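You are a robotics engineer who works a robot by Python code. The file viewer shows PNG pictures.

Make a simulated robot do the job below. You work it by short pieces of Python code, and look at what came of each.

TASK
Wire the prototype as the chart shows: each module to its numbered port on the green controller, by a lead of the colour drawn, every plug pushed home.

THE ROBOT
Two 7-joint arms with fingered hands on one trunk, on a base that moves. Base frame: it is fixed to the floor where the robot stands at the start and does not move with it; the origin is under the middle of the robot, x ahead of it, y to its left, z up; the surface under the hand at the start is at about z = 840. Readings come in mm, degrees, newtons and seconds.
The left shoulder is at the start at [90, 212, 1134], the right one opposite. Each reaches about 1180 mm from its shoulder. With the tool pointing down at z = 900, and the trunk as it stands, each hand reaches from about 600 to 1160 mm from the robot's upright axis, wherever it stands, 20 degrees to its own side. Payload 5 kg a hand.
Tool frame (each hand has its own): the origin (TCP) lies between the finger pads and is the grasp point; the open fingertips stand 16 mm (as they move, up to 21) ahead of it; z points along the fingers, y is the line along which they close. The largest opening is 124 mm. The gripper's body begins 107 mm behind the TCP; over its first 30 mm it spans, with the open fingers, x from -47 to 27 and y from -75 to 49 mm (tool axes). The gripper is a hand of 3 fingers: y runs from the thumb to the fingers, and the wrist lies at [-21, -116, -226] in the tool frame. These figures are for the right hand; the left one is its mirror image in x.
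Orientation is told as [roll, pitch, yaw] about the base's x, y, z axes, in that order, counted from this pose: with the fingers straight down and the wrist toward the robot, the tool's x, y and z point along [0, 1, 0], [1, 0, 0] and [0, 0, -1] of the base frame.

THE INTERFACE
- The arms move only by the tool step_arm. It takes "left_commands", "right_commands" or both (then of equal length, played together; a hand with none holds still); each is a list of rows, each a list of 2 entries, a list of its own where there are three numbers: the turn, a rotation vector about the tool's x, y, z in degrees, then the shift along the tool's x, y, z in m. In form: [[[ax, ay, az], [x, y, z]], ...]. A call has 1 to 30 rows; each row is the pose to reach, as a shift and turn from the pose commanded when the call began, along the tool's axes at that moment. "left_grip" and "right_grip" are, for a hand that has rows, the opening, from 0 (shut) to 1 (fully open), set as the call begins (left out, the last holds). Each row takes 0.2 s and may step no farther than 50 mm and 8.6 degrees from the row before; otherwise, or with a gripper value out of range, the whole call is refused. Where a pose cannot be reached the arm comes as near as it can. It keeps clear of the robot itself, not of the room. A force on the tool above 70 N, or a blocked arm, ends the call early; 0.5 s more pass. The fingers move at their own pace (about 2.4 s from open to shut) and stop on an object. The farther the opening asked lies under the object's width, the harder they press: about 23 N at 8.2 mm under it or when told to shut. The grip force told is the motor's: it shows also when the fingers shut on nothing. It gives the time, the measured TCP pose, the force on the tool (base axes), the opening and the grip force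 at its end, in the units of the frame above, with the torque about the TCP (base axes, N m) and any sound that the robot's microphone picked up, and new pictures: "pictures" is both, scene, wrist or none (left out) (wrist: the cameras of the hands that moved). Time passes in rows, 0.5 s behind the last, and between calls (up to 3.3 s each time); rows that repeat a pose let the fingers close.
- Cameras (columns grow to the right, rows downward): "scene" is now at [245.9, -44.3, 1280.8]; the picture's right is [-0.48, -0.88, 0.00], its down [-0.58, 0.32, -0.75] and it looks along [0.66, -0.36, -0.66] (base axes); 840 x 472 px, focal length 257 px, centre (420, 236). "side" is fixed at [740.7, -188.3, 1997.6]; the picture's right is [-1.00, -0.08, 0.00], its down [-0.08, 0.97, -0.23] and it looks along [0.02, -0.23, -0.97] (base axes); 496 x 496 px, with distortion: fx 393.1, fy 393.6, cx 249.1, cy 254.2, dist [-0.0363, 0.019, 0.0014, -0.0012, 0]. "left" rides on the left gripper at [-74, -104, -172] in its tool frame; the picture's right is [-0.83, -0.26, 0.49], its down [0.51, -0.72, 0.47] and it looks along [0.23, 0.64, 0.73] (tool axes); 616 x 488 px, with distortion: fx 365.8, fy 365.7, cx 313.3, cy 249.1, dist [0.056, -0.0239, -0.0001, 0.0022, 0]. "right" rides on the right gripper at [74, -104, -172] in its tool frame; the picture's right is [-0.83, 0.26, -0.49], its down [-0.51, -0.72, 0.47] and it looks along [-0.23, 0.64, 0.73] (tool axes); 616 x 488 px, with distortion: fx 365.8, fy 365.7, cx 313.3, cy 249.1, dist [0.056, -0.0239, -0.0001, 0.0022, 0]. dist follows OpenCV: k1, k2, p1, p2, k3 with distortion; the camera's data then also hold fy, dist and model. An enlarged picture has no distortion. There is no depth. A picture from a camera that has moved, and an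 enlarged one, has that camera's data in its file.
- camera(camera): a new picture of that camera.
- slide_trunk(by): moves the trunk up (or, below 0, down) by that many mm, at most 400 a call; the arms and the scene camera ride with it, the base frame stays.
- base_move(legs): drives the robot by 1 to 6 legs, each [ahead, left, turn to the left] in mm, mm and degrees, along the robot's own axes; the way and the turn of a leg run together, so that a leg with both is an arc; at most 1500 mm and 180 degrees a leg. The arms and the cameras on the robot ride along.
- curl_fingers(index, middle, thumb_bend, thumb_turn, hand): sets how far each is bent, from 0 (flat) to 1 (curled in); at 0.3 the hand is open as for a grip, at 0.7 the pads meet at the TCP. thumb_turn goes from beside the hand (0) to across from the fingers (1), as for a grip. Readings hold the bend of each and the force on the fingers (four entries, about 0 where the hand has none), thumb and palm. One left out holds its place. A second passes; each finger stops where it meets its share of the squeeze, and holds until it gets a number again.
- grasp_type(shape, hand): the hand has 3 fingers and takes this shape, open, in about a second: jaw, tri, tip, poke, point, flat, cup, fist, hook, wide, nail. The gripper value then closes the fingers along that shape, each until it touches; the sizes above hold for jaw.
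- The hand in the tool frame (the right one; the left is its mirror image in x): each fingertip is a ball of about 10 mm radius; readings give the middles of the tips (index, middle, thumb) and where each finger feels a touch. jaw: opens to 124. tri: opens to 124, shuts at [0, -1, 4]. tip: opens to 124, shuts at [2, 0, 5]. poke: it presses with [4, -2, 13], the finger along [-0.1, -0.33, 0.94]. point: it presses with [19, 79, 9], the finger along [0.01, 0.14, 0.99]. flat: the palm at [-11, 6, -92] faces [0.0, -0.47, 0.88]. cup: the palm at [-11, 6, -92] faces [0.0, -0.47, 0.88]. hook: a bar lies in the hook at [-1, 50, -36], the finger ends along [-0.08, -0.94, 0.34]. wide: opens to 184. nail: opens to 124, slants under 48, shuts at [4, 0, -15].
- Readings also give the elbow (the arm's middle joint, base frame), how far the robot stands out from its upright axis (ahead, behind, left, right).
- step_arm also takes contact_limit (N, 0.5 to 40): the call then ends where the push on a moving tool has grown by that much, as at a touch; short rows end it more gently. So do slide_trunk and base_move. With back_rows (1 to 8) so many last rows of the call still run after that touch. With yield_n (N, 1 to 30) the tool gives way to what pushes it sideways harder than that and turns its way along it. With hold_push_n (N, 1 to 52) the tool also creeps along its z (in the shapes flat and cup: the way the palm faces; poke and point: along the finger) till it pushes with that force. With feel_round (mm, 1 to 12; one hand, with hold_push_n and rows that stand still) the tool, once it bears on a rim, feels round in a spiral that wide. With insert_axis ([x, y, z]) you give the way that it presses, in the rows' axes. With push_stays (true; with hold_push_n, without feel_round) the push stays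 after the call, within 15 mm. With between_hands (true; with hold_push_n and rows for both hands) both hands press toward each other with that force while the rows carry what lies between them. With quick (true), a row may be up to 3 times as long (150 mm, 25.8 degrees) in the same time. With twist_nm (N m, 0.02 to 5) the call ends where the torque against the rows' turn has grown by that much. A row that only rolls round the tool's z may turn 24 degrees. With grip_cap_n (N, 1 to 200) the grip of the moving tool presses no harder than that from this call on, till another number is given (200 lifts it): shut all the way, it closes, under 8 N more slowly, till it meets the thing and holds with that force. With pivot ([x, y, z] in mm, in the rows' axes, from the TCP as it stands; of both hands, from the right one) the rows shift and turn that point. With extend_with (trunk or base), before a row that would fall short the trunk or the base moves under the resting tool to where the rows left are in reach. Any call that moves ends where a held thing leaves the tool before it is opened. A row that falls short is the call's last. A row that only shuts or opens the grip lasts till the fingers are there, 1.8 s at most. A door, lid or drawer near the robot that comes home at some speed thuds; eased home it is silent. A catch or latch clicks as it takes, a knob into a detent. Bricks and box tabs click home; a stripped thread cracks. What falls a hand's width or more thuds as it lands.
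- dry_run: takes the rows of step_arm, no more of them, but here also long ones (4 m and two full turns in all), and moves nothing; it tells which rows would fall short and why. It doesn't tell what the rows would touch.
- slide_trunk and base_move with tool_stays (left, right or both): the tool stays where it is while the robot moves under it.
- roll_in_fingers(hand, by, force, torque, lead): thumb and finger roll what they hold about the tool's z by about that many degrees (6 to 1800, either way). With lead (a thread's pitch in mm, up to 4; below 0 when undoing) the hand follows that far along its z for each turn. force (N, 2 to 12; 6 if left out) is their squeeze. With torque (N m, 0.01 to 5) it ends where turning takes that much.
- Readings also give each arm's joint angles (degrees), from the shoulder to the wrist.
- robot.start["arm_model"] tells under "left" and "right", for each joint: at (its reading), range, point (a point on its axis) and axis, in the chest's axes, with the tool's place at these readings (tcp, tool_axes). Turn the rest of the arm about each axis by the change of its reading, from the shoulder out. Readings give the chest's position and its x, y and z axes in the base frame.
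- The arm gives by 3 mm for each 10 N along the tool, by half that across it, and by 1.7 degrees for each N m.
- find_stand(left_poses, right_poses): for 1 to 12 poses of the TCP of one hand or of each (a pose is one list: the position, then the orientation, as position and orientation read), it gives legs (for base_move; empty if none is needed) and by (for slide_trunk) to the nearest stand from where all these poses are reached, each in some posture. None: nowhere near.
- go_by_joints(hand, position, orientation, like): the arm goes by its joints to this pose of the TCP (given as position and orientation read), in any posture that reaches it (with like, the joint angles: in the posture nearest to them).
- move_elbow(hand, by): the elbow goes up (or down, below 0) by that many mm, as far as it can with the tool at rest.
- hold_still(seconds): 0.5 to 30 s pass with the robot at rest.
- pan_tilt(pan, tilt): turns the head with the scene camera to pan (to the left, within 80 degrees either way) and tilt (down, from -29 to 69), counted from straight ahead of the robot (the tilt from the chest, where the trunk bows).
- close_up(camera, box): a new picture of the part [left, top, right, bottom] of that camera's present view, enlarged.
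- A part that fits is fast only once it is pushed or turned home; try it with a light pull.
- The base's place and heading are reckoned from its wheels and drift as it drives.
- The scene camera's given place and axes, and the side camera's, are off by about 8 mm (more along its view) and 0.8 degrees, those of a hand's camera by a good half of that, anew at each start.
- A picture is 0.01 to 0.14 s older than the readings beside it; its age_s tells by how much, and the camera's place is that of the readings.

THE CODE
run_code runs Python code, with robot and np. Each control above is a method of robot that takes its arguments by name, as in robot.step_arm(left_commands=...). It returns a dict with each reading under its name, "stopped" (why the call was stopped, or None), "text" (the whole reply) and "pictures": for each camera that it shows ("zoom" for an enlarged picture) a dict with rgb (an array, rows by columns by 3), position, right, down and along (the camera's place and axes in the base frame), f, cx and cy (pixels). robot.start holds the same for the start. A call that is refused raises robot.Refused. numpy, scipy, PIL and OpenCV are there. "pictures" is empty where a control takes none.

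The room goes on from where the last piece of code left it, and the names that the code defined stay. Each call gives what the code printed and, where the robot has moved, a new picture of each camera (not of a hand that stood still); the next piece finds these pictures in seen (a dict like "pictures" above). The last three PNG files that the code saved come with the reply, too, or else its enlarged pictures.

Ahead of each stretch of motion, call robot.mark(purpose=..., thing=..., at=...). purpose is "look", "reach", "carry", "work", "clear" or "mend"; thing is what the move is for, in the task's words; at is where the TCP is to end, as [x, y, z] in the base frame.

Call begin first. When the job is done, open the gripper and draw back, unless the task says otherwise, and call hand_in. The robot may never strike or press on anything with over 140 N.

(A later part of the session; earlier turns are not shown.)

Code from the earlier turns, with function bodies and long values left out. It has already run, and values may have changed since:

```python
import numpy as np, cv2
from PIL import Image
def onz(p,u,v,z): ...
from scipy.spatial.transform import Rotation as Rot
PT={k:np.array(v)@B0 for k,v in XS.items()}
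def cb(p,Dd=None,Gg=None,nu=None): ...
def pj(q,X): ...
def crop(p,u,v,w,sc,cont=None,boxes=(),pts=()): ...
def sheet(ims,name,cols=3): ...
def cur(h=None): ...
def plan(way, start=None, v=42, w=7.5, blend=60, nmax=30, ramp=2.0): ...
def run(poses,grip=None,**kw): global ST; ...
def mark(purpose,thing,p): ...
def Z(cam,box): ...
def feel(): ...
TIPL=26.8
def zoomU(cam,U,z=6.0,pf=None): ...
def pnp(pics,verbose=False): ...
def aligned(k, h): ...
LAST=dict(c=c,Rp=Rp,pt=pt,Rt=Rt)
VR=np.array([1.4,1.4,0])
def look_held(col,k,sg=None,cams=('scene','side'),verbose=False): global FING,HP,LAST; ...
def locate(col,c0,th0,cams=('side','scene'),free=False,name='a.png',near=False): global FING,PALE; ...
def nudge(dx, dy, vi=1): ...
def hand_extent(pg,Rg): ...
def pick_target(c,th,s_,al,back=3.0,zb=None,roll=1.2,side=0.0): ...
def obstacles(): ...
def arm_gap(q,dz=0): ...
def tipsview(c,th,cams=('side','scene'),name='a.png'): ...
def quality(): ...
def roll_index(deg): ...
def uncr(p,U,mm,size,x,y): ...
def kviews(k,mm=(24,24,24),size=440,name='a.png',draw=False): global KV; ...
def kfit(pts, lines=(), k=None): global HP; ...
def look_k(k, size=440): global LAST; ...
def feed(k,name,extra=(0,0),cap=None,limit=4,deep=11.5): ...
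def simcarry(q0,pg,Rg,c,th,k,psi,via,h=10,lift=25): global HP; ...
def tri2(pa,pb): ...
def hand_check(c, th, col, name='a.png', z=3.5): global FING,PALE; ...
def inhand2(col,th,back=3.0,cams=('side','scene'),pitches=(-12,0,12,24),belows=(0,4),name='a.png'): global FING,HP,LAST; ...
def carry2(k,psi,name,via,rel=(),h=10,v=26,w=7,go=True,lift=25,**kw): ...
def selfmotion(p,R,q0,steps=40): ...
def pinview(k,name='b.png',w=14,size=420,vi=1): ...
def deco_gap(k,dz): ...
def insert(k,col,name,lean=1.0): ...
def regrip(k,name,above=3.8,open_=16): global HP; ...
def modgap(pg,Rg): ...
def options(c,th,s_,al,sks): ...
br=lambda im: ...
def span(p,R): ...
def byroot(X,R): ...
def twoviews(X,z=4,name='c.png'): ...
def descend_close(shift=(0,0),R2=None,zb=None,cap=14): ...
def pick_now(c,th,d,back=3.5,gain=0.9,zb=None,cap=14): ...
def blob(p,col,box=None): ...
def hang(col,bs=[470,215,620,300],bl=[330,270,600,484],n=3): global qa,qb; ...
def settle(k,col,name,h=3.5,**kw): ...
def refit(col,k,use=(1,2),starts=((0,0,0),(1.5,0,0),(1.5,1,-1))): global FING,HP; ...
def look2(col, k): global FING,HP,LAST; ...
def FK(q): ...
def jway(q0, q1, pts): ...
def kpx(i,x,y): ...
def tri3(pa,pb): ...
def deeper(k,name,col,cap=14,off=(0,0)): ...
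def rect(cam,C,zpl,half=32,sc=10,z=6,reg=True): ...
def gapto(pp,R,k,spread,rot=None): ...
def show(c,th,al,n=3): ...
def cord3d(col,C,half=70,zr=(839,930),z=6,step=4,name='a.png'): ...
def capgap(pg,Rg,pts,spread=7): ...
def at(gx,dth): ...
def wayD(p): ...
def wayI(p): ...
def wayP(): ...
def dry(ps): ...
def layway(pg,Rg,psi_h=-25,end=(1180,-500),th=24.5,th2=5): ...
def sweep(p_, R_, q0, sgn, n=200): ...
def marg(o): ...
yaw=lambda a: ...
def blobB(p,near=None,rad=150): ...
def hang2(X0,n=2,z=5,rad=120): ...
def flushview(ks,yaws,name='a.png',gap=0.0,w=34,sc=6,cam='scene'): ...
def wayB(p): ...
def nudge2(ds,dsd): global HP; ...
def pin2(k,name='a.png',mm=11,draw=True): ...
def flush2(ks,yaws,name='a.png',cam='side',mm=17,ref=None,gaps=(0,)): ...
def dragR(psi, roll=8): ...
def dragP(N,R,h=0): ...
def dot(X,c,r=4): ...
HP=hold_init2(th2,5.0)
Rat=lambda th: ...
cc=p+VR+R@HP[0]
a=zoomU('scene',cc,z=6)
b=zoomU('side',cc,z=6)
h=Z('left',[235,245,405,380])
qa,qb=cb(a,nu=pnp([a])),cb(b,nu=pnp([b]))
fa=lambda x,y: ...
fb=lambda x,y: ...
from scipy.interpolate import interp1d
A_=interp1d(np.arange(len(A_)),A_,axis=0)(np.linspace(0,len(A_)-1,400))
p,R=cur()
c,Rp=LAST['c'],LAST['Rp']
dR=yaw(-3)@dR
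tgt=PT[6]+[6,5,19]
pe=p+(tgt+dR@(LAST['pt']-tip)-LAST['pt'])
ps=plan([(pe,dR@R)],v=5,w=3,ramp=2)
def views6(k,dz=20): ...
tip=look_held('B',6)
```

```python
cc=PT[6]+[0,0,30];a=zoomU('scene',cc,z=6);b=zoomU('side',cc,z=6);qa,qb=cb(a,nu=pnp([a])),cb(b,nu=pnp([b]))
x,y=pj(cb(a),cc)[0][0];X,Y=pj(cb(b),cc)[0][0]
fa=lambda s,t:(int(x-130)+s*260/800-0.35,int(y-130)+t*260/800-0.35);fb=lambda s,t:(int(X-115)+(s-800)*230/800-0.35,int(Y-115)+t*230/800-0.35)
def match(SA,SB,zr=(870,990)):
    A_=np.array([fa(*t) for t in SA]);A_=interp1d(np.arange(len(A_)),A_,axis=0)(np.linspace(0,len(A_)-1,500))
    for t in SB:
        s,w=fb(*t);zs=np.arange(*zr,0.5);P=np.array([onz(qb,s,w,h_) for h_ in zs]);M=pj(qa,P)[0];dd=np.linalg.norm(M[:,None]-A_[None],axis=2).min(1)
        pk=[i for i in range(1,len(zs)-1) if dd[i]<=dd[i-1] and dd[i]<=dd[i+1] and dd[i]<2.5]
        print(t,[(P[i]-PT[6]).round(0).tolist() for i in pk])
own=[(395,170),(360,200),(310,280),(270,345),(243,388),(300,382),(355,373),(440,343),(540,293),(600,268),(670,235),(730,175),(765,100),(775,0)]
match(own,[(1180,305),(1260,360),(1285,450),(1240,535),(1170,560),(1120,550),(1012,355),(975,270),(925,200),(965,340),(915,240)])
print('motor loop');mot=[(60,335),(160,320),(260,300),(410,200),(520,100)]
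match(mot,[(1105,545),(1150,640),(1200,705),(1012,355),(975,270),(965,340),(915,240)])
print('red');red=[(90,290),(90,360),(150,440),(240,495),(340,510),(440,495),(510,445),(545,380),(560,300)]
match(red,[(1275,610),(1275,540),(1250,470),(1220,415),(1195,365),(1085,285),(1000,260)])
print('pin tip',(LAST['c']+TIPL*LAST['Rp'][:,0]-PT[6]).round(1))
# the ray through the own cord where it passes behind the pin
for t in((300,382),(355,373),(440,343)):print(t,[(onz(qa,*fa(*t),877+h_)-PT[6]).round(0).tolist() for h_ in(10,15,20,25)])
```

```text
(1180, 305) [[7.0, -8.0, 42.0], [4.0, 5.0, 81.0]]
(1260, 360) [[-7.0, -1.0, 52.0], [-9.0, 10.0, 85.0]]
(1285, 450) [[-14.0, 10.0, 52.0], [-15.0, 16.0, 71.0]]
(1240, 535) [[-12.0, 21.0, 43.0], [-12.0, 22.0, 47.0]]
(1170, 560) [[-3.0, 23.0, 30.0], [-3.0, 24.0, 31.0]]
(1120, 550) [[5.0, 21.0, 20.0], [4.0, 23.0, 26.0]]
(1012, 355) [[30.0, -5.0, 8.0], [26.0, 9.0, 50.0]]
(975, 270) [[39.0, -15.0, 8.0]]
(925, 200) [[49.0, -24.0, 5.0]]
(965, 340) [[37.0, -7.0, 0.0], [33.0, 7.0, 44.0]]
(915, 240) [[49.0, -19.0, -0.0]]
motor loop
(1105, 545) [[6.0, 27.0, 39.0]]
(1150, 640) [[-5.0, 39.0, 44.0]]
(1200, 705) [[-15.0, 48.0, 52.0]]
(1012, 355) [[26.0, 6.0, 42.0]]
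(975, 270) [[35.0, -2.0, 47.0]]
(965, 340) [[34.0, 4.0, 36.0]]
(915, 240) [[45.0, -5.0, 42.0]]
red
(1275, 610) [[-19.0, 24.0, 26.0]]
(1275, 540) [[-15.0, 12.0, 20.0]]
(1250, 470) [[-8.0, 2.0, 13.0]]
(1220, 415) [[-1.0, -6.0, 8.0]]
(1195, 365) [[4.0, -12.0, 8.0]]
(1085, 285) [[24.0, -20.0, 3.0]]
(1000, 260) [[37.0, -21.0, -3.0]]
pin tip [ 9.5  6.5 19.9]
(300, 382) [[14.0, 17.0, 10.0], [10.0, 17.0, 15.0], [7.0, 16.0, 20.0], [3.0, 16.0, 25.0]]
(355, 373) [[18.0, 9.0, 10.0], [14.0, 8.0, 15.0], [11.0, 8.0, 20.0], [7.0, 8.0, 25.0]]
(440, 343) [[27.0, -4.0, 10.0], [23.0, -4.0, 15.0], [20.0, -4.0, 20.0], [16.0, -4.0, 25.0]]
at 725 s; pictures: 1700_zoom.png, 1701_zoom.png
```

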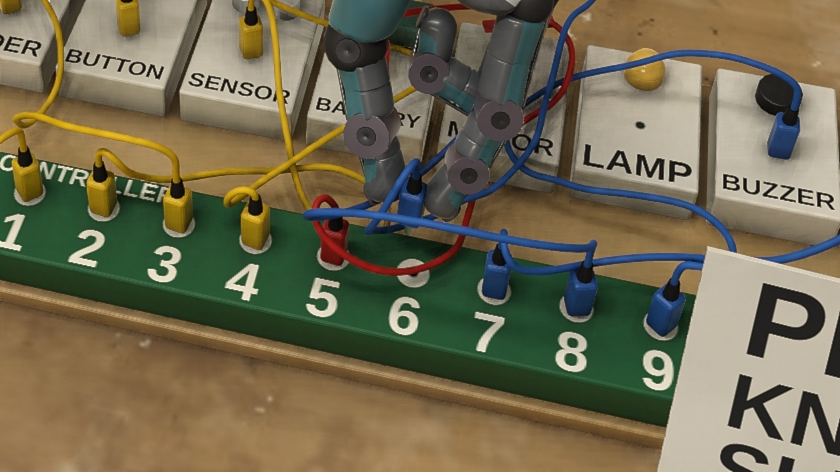

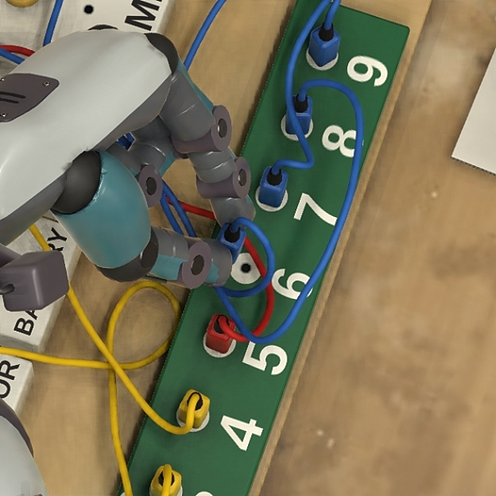

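```python
p,R=cur();c,Rp=LAST['c'],LAST['Rp'];tip=c+TIPL*Rp[:,0]
dR=Rot.from_rotvec(0.7*np.cross(Rp[:,0],[0,0,-1.])).as_matrix();R2=dR@R
at=lambda o:p+(PT[6]+np.array(o,float)+dR@(LAST['pt']-tip)-LAST['pt'])
way=[(at([2,3,13]),R2),(at([1,2,4]),R2),(at([-24,-11,4]),R2)]
ps=plan(way,v=4.5,w=3,blend=6,ramp=1.5);print(len(ps),dry(ps))
mark('work','blue plug for port 6',at([-24,-11,4]));run(ps,contact_limit=3);feel()
views6(6,30)
```

```text
12 every row is in reach
t 727.4 stop: stopped in row 12 (left hand): the force on the tool changed by as much as  | tcp [ 823.8 -360.9  914.1] F [0.5 0.6 0. ] w 5.5 gf 10.9 | q [68, 63, -81, 95, -52, 63, 140] elbow [ 721.   91. 1230.]
tips [[-2.6, 11.1, 4.9], [12.4, -3.5, -70.9], [1.2, -15.1, 3.7]] z [np.float64(911.8), np.float64(910.5)] forces [11.1, 0.0, 0.0, 0.1, 11.1, 0.0] touch [[-1.9, 4.4, 5.0], None, [0.4, -8.3, 3.9]]
at 728 s; pictures: scene, left, side, d.png
```

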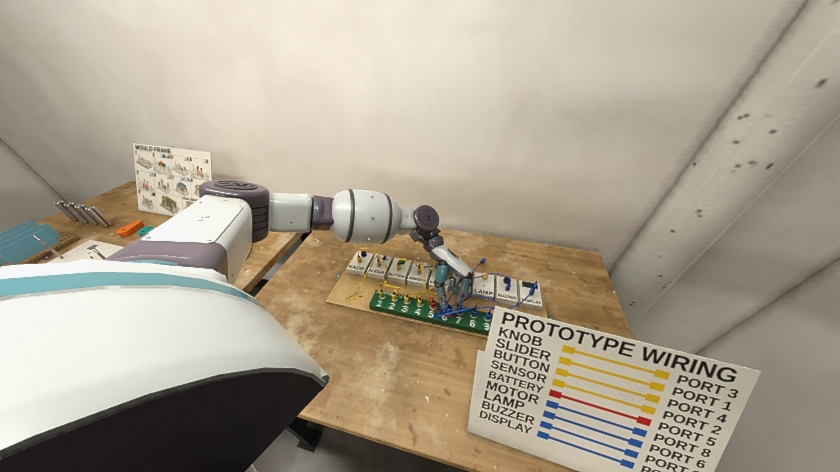

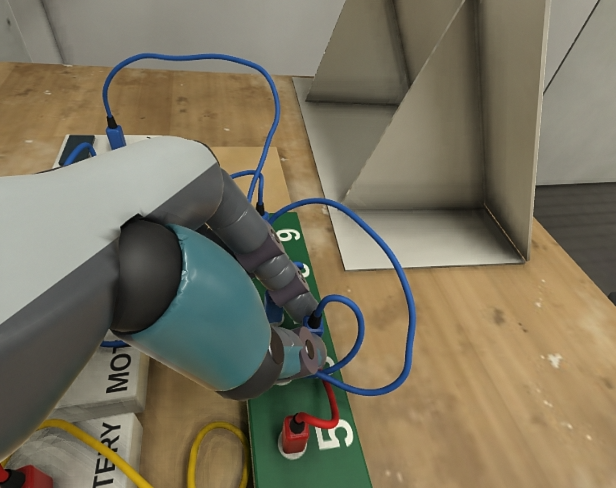

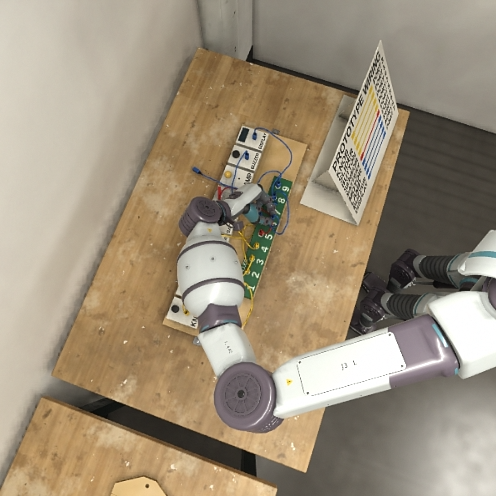

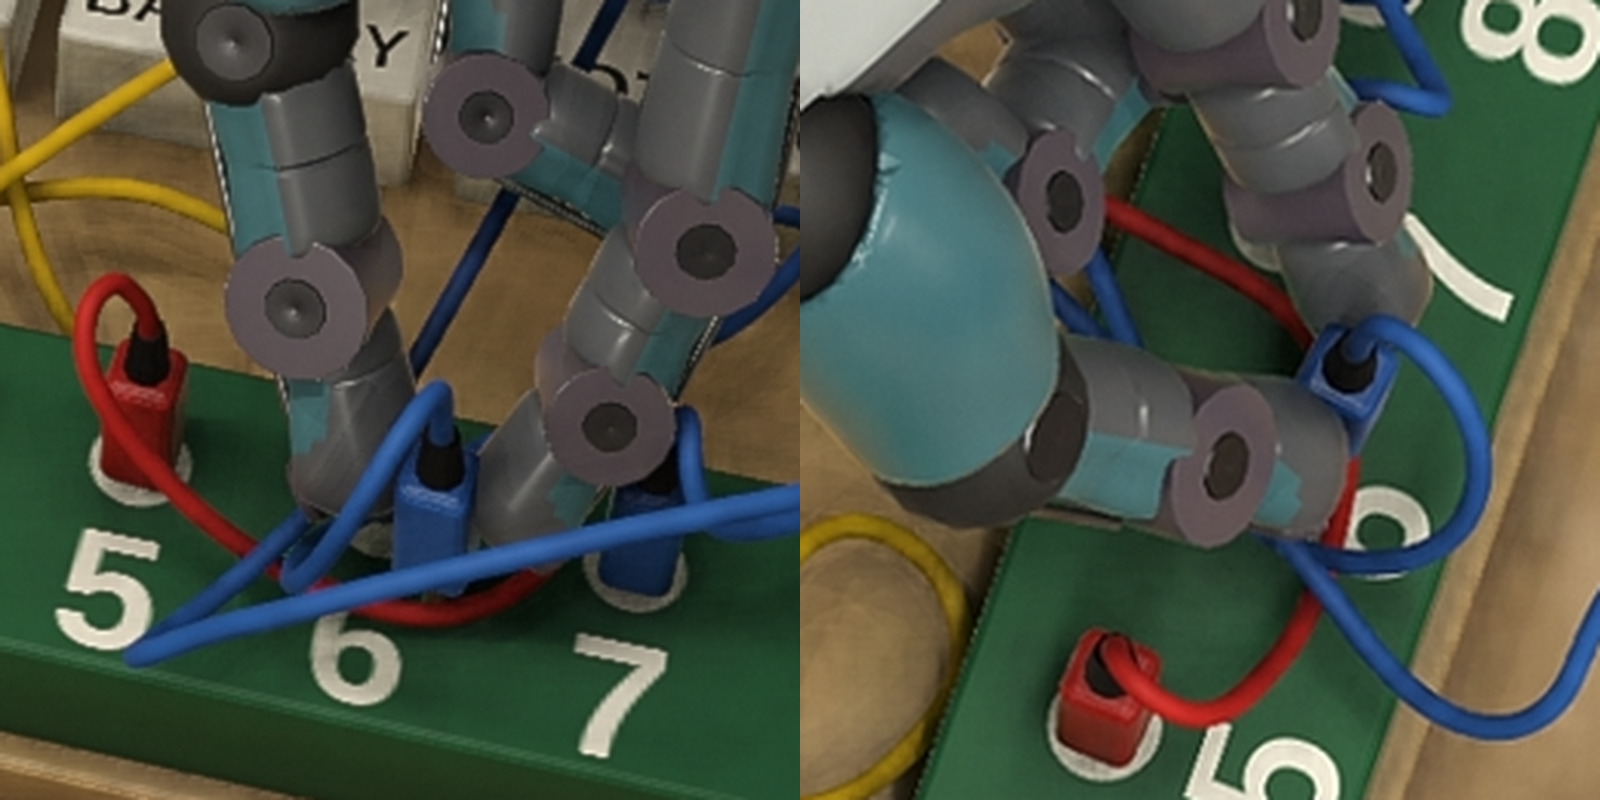

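```python
tip=look_held('B',6)
p,R=cur();pa,Ra=aligned(6,5.0);print((pa-p).round(1),np.degrees(Rot.from_matrix(R.T@Ra).magnitude()).round(1))
```

```text
fit change [-0.2 -0.2 -0.3  0.5  2.2  2.5] | tip-socket [-16.89  -9.25   3.63] | tilt u,v deg [ 3.3 -1.7] | rel pinch [4.9 0.8 4.2] | vis-read [ 1.3 -0.3  1.2]
[18.9  8.2  1. ] 3.7
at 728 s; pictures: a.png
```

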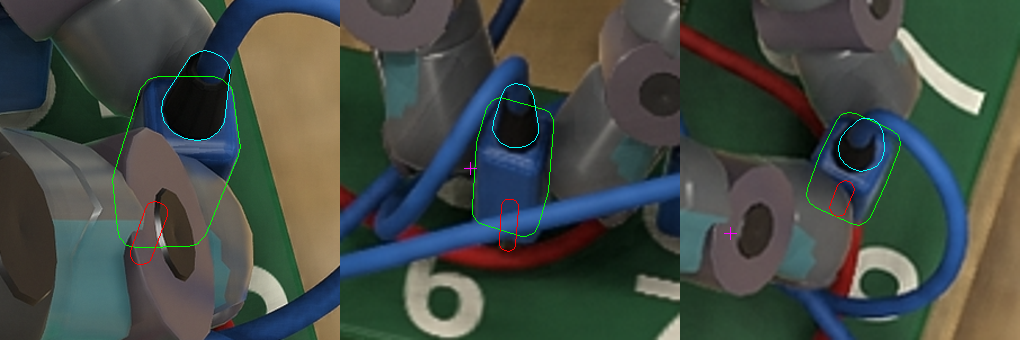

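```python
cc=PT[6]+[0,0,30];a=zoomU('scene',cc,z=6);b=zoomU('side',cc,z=6);qa,qb=cb(a,nu=pnp([a])),cb(b,nu=pnp([b]))
x,y=pj(cb(a),cc)[0][0];X,Y=pj(cb(b),cc)[0][0]
red=[(90,290),(85,360),(130,460),(200,525),(280,575),(370,608),(440,616),(500,600),(545,572),(600,480),(640,380)]
match(red,[(1270,680),(1320,600),(1345,520),(1352,470),(1305,335),(1250,285),(1110,210)])
u_,v_=pj(qa,LAST['c']+TIPL*LAST['Rp'][:,0])[0][0]
im=crop(a,u_,v_,32,12);im=Image.fromarray(np.clip((np.array(im)/255.)**0.7*290,0,255).astype(np.uint8));im.save('a.png')
cf,thf=locate('B',np.array([1100,-455,846.]),-25,cams=('side','scene'),name='b.png',free=True)
```

```text
(1270, 680) [[-21.0, 34.0, 26.0], [-23.0, 46.0, 67.0]]
(1320, 600) [[-24.0, 17.0, 15.0]]
(1345, 520) [[-23.0, 3.0, 9.0]]
(1352, 470) [[-22.0, -5.0, 6.0]]
(1305, 335) [[-9.0, -24.0, 1.0]]
(1250, 285) [[1.0, -29.0, 1.0]]
(1110, 210) [[24.0, -34.0, -4.0]]
plug at [1096.7 -448.2  849.7] th -21.9 change [-3.3  6.8  3.7  3.1 -4.5 16.8]
at 728 s; pictures: a.png, b.png
```

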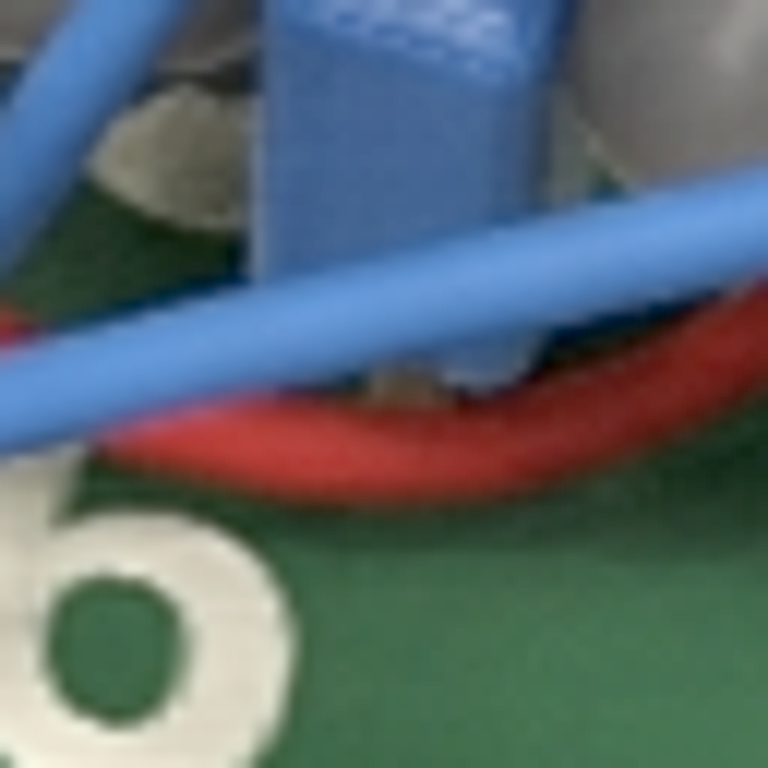

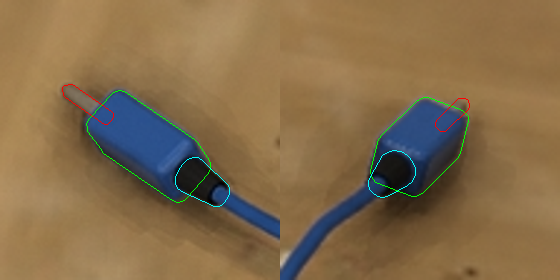

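```python
p,R=cur();pa,Ra=aligned(6,5.0);mark('carry','blue plug for port 6',pa)
run(plan([(pa,Ra)],v=4.5,w=3,ramp=1.5),contact_limit=4);feel()
tip=look_held('B',6);pinview(6);views6(6,25)
```

```text
t 729.6 stop:  | tcp [ 843.2 -352.   916.1] F [ 0.   0.  -0.7] w 3.5 gf 6.5 | q [68, 61, -81, 90, -50, 68, 140] elbow [ 731.   78. 1230.]
tips [[-3.3, 11.5, 6.1], [12.4, -3.5, -70.9], [1.3, -16.7, 3.7]] z [np.float64(913.3), np.float64(913.0)] forces [7.4, 0.1, 0.0, 0.0, 7.3, 0.1] touch [[-1.7, 3.7, 4.7], None, [0.4, -7.8, 3.8]]
fit change [ 1.3  1.2  0.3 -2.6 -0.6  3. ] | tip-socket [-1.09 -0.59  2.62] | tilt u,v deg [-0.9 -3.1] | rel pinch [6.1 2.  3.8] | vis-read [ 0.4  1.1 -1. ]
px per mm 15.3
at 730 s; pictures: scene, left, side, a.png, b.png, d.png
```

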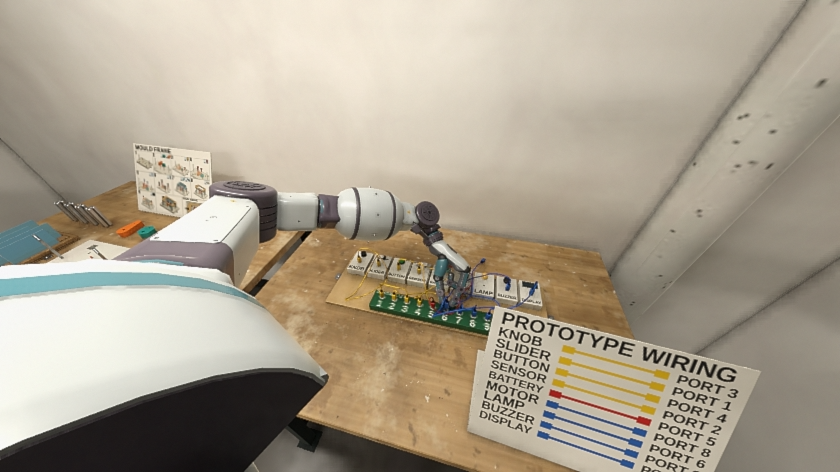

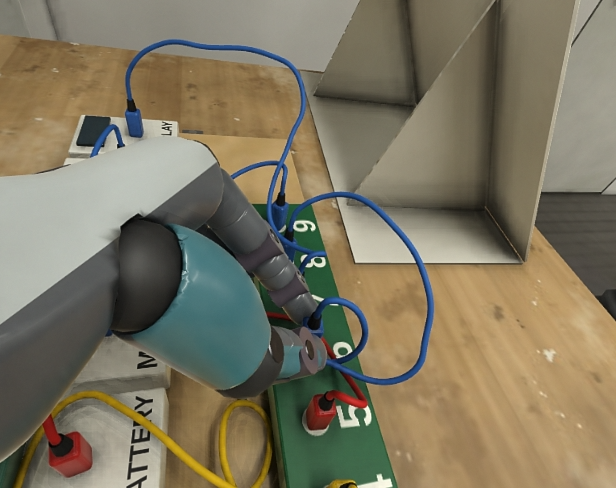

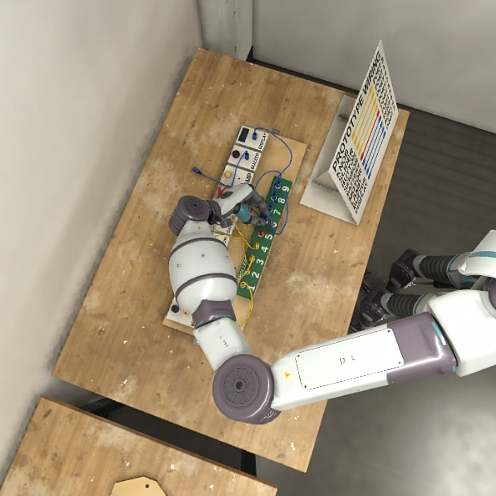

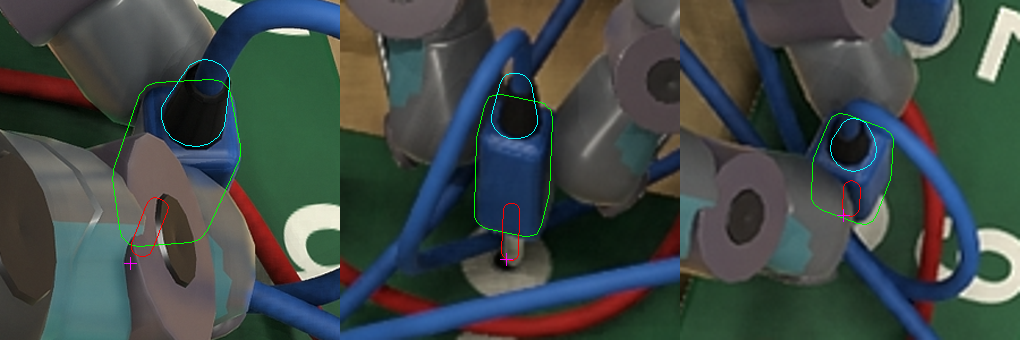

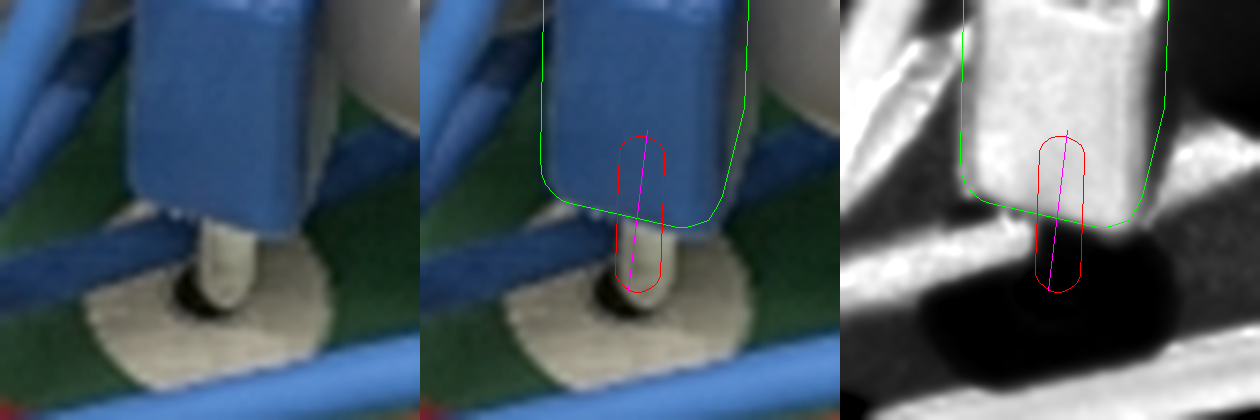

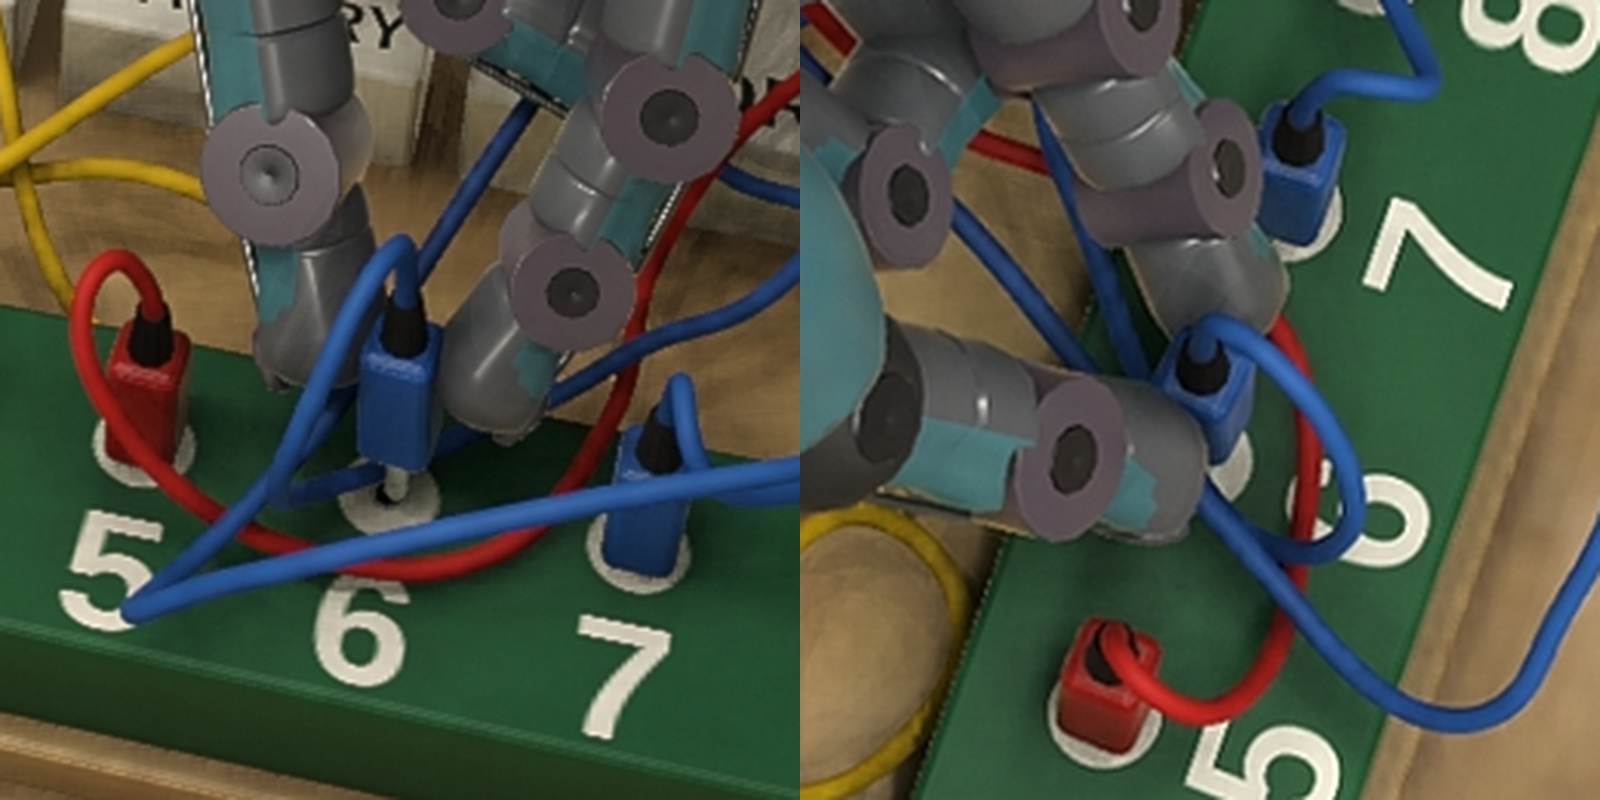

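```python
cc=PT[6]+[0,0,25];a=zoomU('scene',cc,z=6);b=zoomU('side',cc,z=6);qa,qb=cb(a,nu=pnp([a])),cb(b,nu=pnp([b]))
x,y=pj(cb(a),cc)[0][0];X,Y=pj(cb(b),cc)[0][0]
own=[(400,240),(360,290),(315,380),(285,450),(277,500),(320,487),(375,473),(440,447),(490,428),(560,392),(620,358),(680,333),(740,308),(800,265)]
match(own,[(1230,325),(1320,410),(1355,500),(1330,550),(1290,548),(1255,525),(1210,490),(1135,370),(1110,300),(1090,240),(1060,175),(1040,105)])
print('motor');mot=[(130,610),(200,550),(265,490),(320,425),(350,400),(425,270),(470,195),(530,105)]
match(mot,[(1400,700),(1330,640),(1260,560),(1210,495),(1090,360),(1020,280),(955,205)])
for t in((277,500),(320,487),(375,473),(440,447),(490,428)):print(t,[(onz(qa,*fa(*t),877+h_)-PT[6]).round(1).tolist() for h_ in(1.7,5,8)])
```

```text
(1230, 325) [[0.0, -13.0, 21.0], [-3.0, 3.0, 69.0]]
(1320, 410) [[-16.0, -2.0, 32.0], [-18.0, 9.0, 66.0]]
(1355, 500) [[-25.0, 10.0, 35.0], [-26.0, 14.0, 48.0]]
(1330, 550) [[-24.0, 15.0, 28.0]]
(1290, 548) [[-18.0, 15.0, 20.0], [-18.0, 16.0, 24.0]]
(1255, 525) [[-12.0, 11.0, 15.0], [-13.0, 15.0, 28.0]]
(1210, 490) [[-4.0, 6.0, 7.0], [-5.0, 14.0, 31.0]]
(1135, 370) [[12.0, -9.0, 0.0], [9.0, 6.0, 47.0]]
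(1110, 300) [[19.0, -18.0, 1.0]]
(1090, 240) [[25.0, -25.0, 3.0]]
(1060, 175) [[32.0, -33.0, 4.0]]
(1040, 105) [[38.0, -41.0, 5.0]]
motor
(1400, 700) [[-40.0, 31.0, 22.0]]
(1330, 640) [[-28.0, 25.0, 18.0]]
(1260, 560) [[-15.0, 17.0, 19.0]]
(1210, 495) [[-5.0, 12.0, 22.0]]
(1090, 360) [[16.0, 1.0, 31.0]]
(1020, 280) [[29.0, -4.0, 38.0]]
(955, 205) [[40.0, -10.0, 44.0]]
(277, 500) [[-6.8, 17.2, 1.8], [-9.0, 16.9, 5.1], [-11.0, 16.7, 8.1]]
(320, 487) [[-2.8, 10.9, 1.8], [-5.0, 10.7, 5.1], [-7.0, 10.5, 8.1]]
(375, 473) [[1.9, 2.7, 1.8], [-0.3, 2.6, 5.1], [-2.4, 2.5, 8.1]]
(440, 447) [[9.2, -6.7, 1.8], [7.0, -6.8, 5.1], [4.9, -6.8, 8.1]]
(490, 428) [[14.8, -14.0, 1.8], [12.4, -14.0, 5.1], [10.4, -14.1, 8.1]]
at 730 s; pictures: 1721_zoom.png, 1722_zoom.png
```

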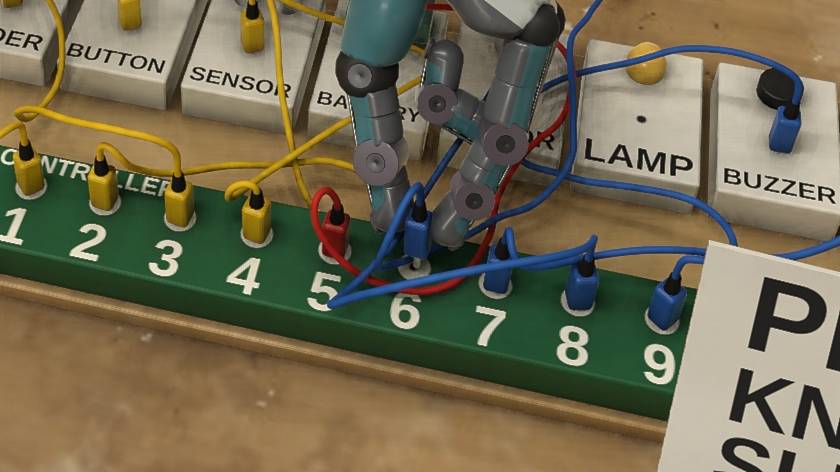

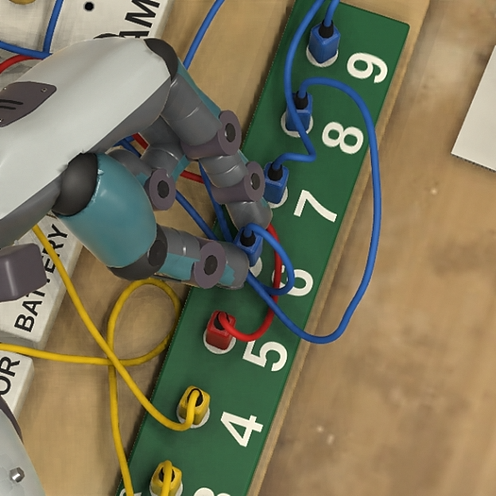

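```python
nudge(0.55,0.8)
p,R=cur();pa,Ra=aligned(6,2.4);print((pa-p).round(1))
ps=plan([(pa+[11,9,0],Ra)],v=3.5,w=2.5,ramp=1.2);ps+=plan([(pa+[0,0,0.8],Ra)],start=ps[-1],v=3.5,ramp=1.2);print(len(ps))
mark('work','blue plug for port 6',pa);run(ps,contact_limit=4);feel()
tip=look_held('B',6);pinview(6);views6(6,25)
```

```text
tip moved by [-0.4  -0.61  0.  ] tilt [-1.3 -3.7]
[ 0.7 -1.1  0. ]
12
t 732.4 stop:  | tcp [ 843.2 -353.8  916.8] F [-0.7 -0.3 -0.2] w 3.5 gf 6.4 | q [70, 61, -82, 90, -54, 68, 144] elbow [ 734.   75. 1233.]
tips [[-3.3, 11.5, 6.1], [12.4, -3.5, -70.9], [1.3, -16.7, 3.7]] z [np.float64(913.1), np.float64(914.8)] forces [7.5, 0.0, 0.0, 0.0, 7.4, 0.1] touch [[-1.8, 3.6, 5.2], None, [0.4, -8.1, 3.6]]
fit change [-1.2 -1.  -0.3  2.3 -0.3 -0.5] | tip-socket [-0.13  0.84  7.15] | tilt u,v deg [0.  1.1] | rel pinch [5.  1.2 3.4] | vis-read [0.5 0.8 1.8]
px per mm 15.3
at 733 s; pictures: scene, left, side, a.png, b.png, d.png
```

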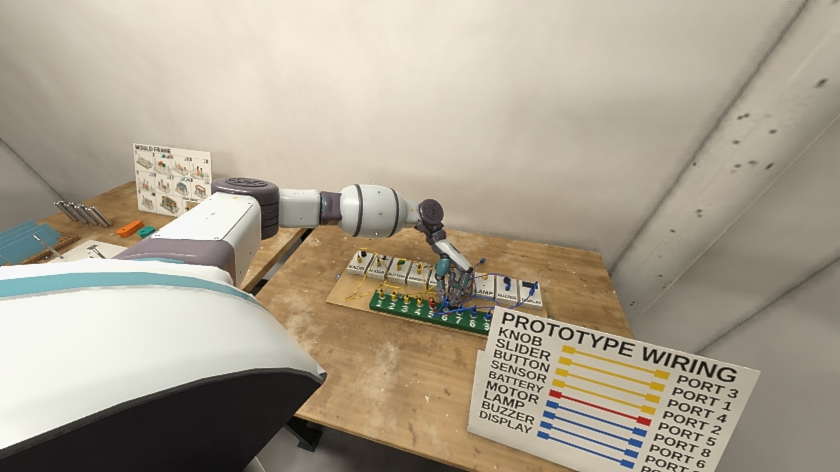

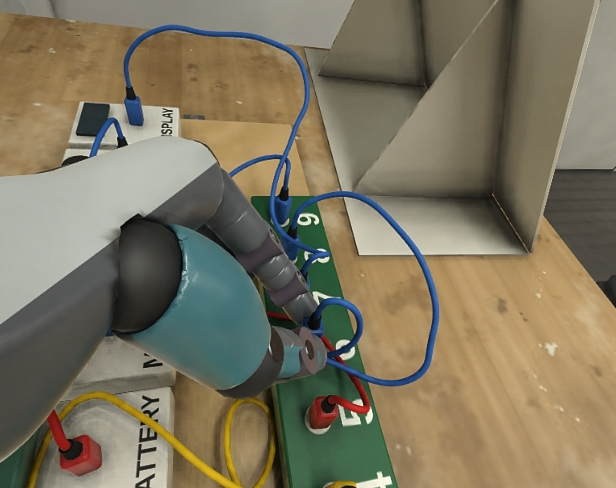

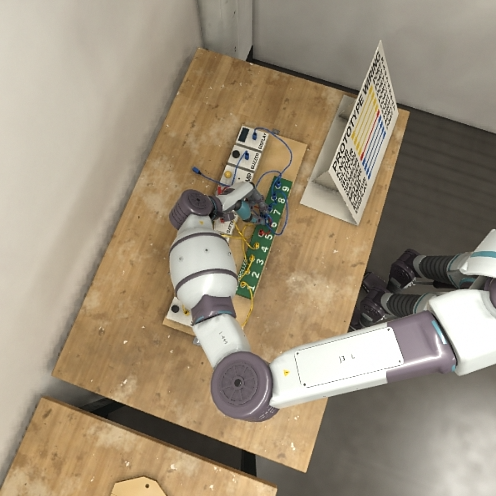

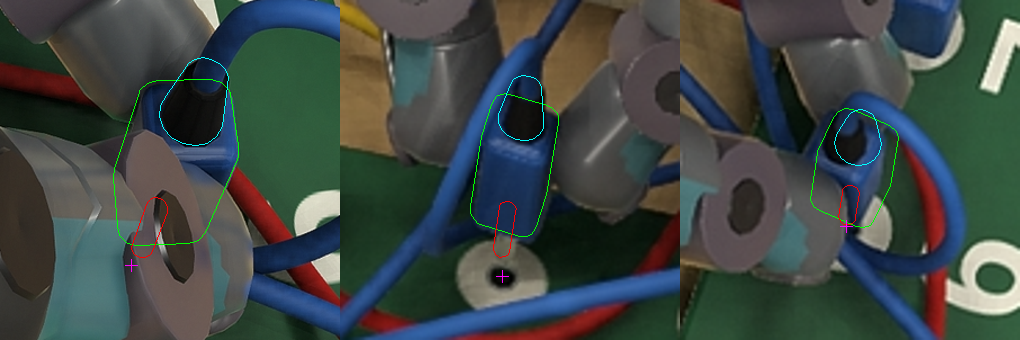

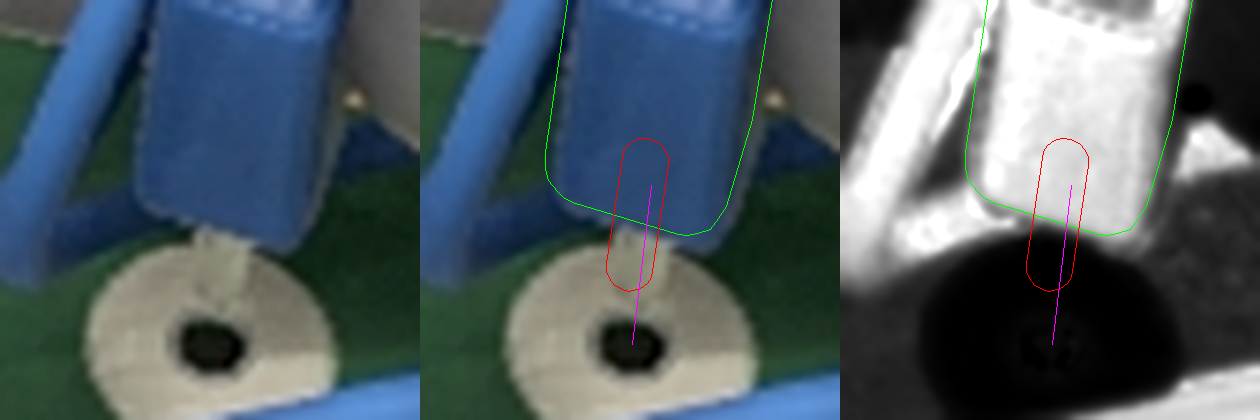

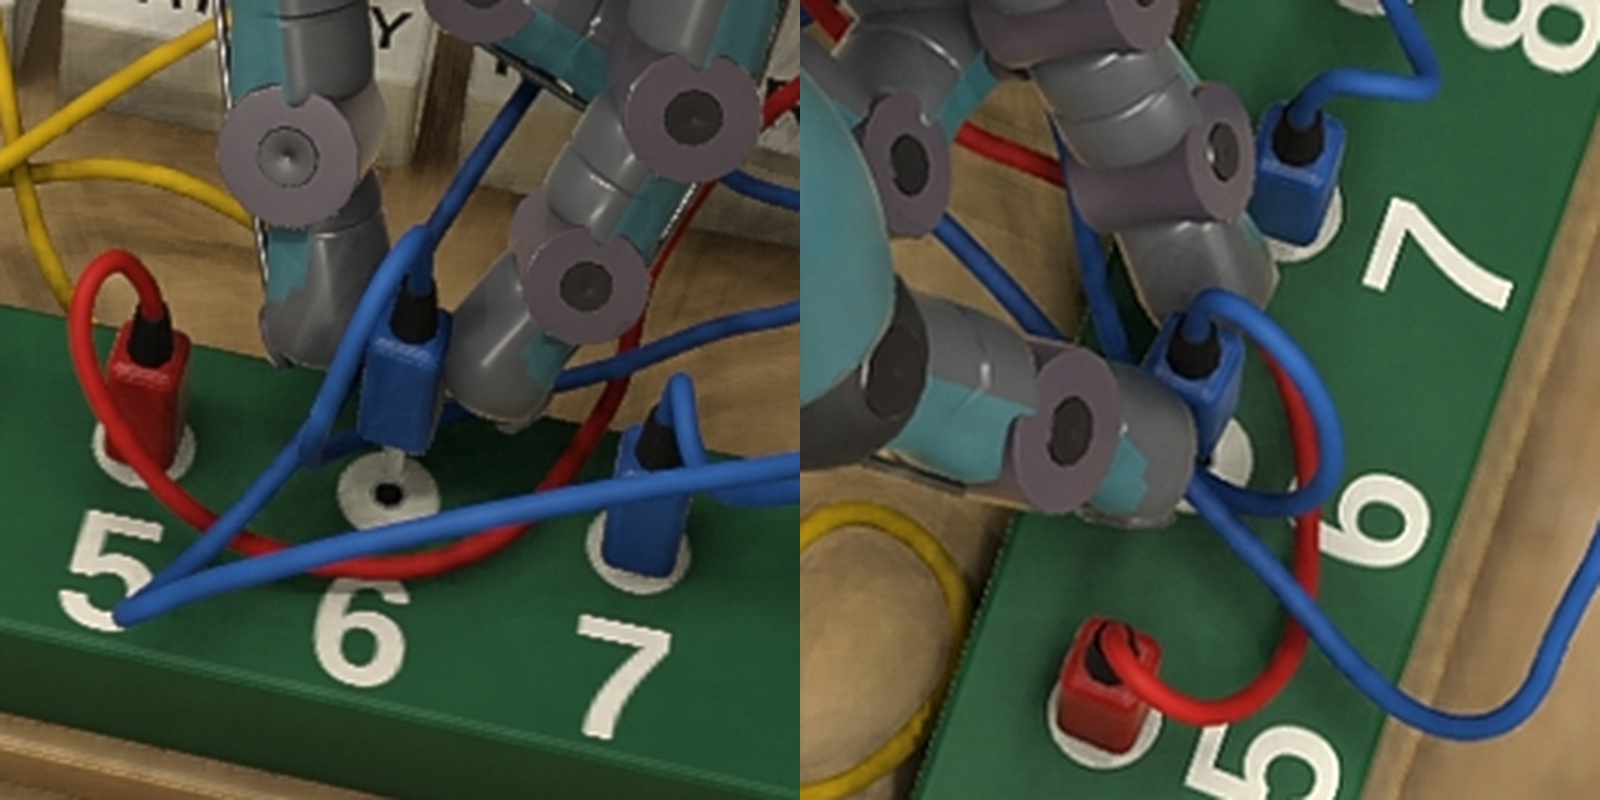

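```python
cc=PT[6]+[0,0,25];a=zoomU('scene',cc,z=6);b=zoomU('side',cc,z=6);qa,qb=cb(a,nu=pnp([a])),cb(b,nu=pnp([b]))
x,y=pj(cb(a),cc)[0][0];X,Y=pj(cb(b),cc)[0][0]
own=[(420,235),(375,295),(335,370),(312,430),(310,458),(335,449),(358,441),(400,429),(445,416),(500,398),(560,380),(610,367),(660,347),(720,325),(800,312)]
match(own,[(1230,303),(1305,380),(1330,450),(1305,497),(1270,503),(1240,497),(1210,482),(1120,355),(1100,300),(1090,255),(1075,190),(1062,130)])
print('motor');mot=[(120,610),(200,545),(290,455),(330,405),(430,240),(480,160),(530,90)]
match(mot,[(1400,705),(1330,635),(1260,555),(1205,492),(1050,330),(990,275),(945,230)])
for t in((310,458),(335,449),(358,441),(400,429),(445,416)):print(t,[(onz(qa,*fa(*t),877+h_)-PT[6]).round(1).tolist() for h_ in(1.7,5,8,12)])
h=Z('left',[285,315,375,386]);Image.fromarray(np.clip((h['rgb']/255.)**0.7*280,0,255).astype(np.uint8)).save('a.png')
```

```text
(1230, 303) [[1.0, -14.0, 29.0], [-2.0, 0.0, 70.0]]
(1305, 380) [[-13.0, -3.0, 39.0], [-15.0, 6.0, 66.0]]
(1330, 450) [[-20.0, 6.0, 40.0], [-20.0, 10.0, 53.0]]
(1305, 497) [[-18.0, 11.0, 33.0], [-18.0, 11.0, 35.0]]
(1270, 503) [[-14.0, 11.0, 26.0], [-14.0, 12.0, 28.0]]
(1240, 497) [[-9.0, 10.0, 21.0], [-10.0, 12.0, 28.0]]
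(1210, 482) [[-4.0, 8.0, 16.0], [-5.0, 12.0, 28.0]]
(1120, 355) [[15.0, -9.0, 5.0], [12.0, 4.0, 44.0]]
(1100, 300) [[20.0, -16.0, 4.0]]
(1090, 255) [[24.0, -22.0, 5.0]]
(1075, 190) [[29.0, -31.0, 4.0]]
(1062, 130) [[34.0, -38.0, 6.0]]
motor
(1400, 705) [[-40.0, 32.0, 22.0]]
(1330, 635) [[-27.0, 25.0, 20.0]]
(1260, 555) [[-14.0, 17.0, 21.0]]
(1205, 492) [[-4.0, 12.0, 23.0]]
(1050, 330) [[23.0, 0.0, 35.0]]
(990, 275) [[33.0, -4.0, 38.0]]
(945, 230) [[41.0, -7.0, 40.0]]
(310, 458) [[2.1, 13.4, 1.8], [-0.2, 13.2, 5.1], [-2.2, 13.0, 8.1], [-4.9, 12.7, 12.1]]
(335, 449) [[4.7, 9.7, 1.8], [2.5, 9.5, 5.1], [0.4, 9.4, 8.1], [-2.3, 9.2, 12.1]]
(358, 441) [[7.1, 6.4, 1.8], [4.8, 6.2, 5.1], [2.8, 6.1, 8.1], [0.0, 5.8, 12.1]]
(400, 429) [[11.0, 0.1, 1.8], [8.7, 0.0, 5.1], [6.6, -0.1, 8.1], [3.9, -0.3, 12.1]]
(445, 416) [[15.2, -6.6, 1.8], [12.9, -6.7, 5.1], [10.8, -6.8, 8.1], [8.0, -6.9, 12.1]]
at 733 s; pictures: a.png
```

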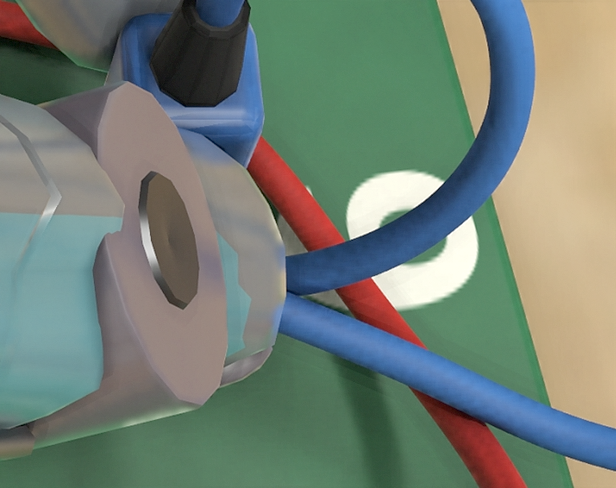

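```python
p,R=cur();mark('work','blue plug for port 6',p+[16,7,5])
run(plan([(p+[3,1,5.5],R),(p+[16,7,5.5],R)],v=4.5,blend=6,ramp=1.2),contact_limit=4);feel()
views6(6,25)
```

```text
t 734.3 stop:  | tcp [ 860.6 -346.3  921.8] F [-1.1 -0.1  0. ] w 3.5 gf 6.2 | q [71, 60, -81, 88, -53, 70, 143] elbow [ 735.   69. 1239.]
tips [[-3.3, 11.5, 6.1], [12.4, -3.5, -70.9], [1.3, -16.7, 3.7]] z [np.float64(918.1), np.float64(919.8)] forces [7.5, 0.1, 0.0, 0.1, 7.3, 0.0] touch [[-1.5, 3.9, 5.4], None, [-0.2, -7.8, 4.0]]
at 734 s; pictures: scene, left, side, d.png
```

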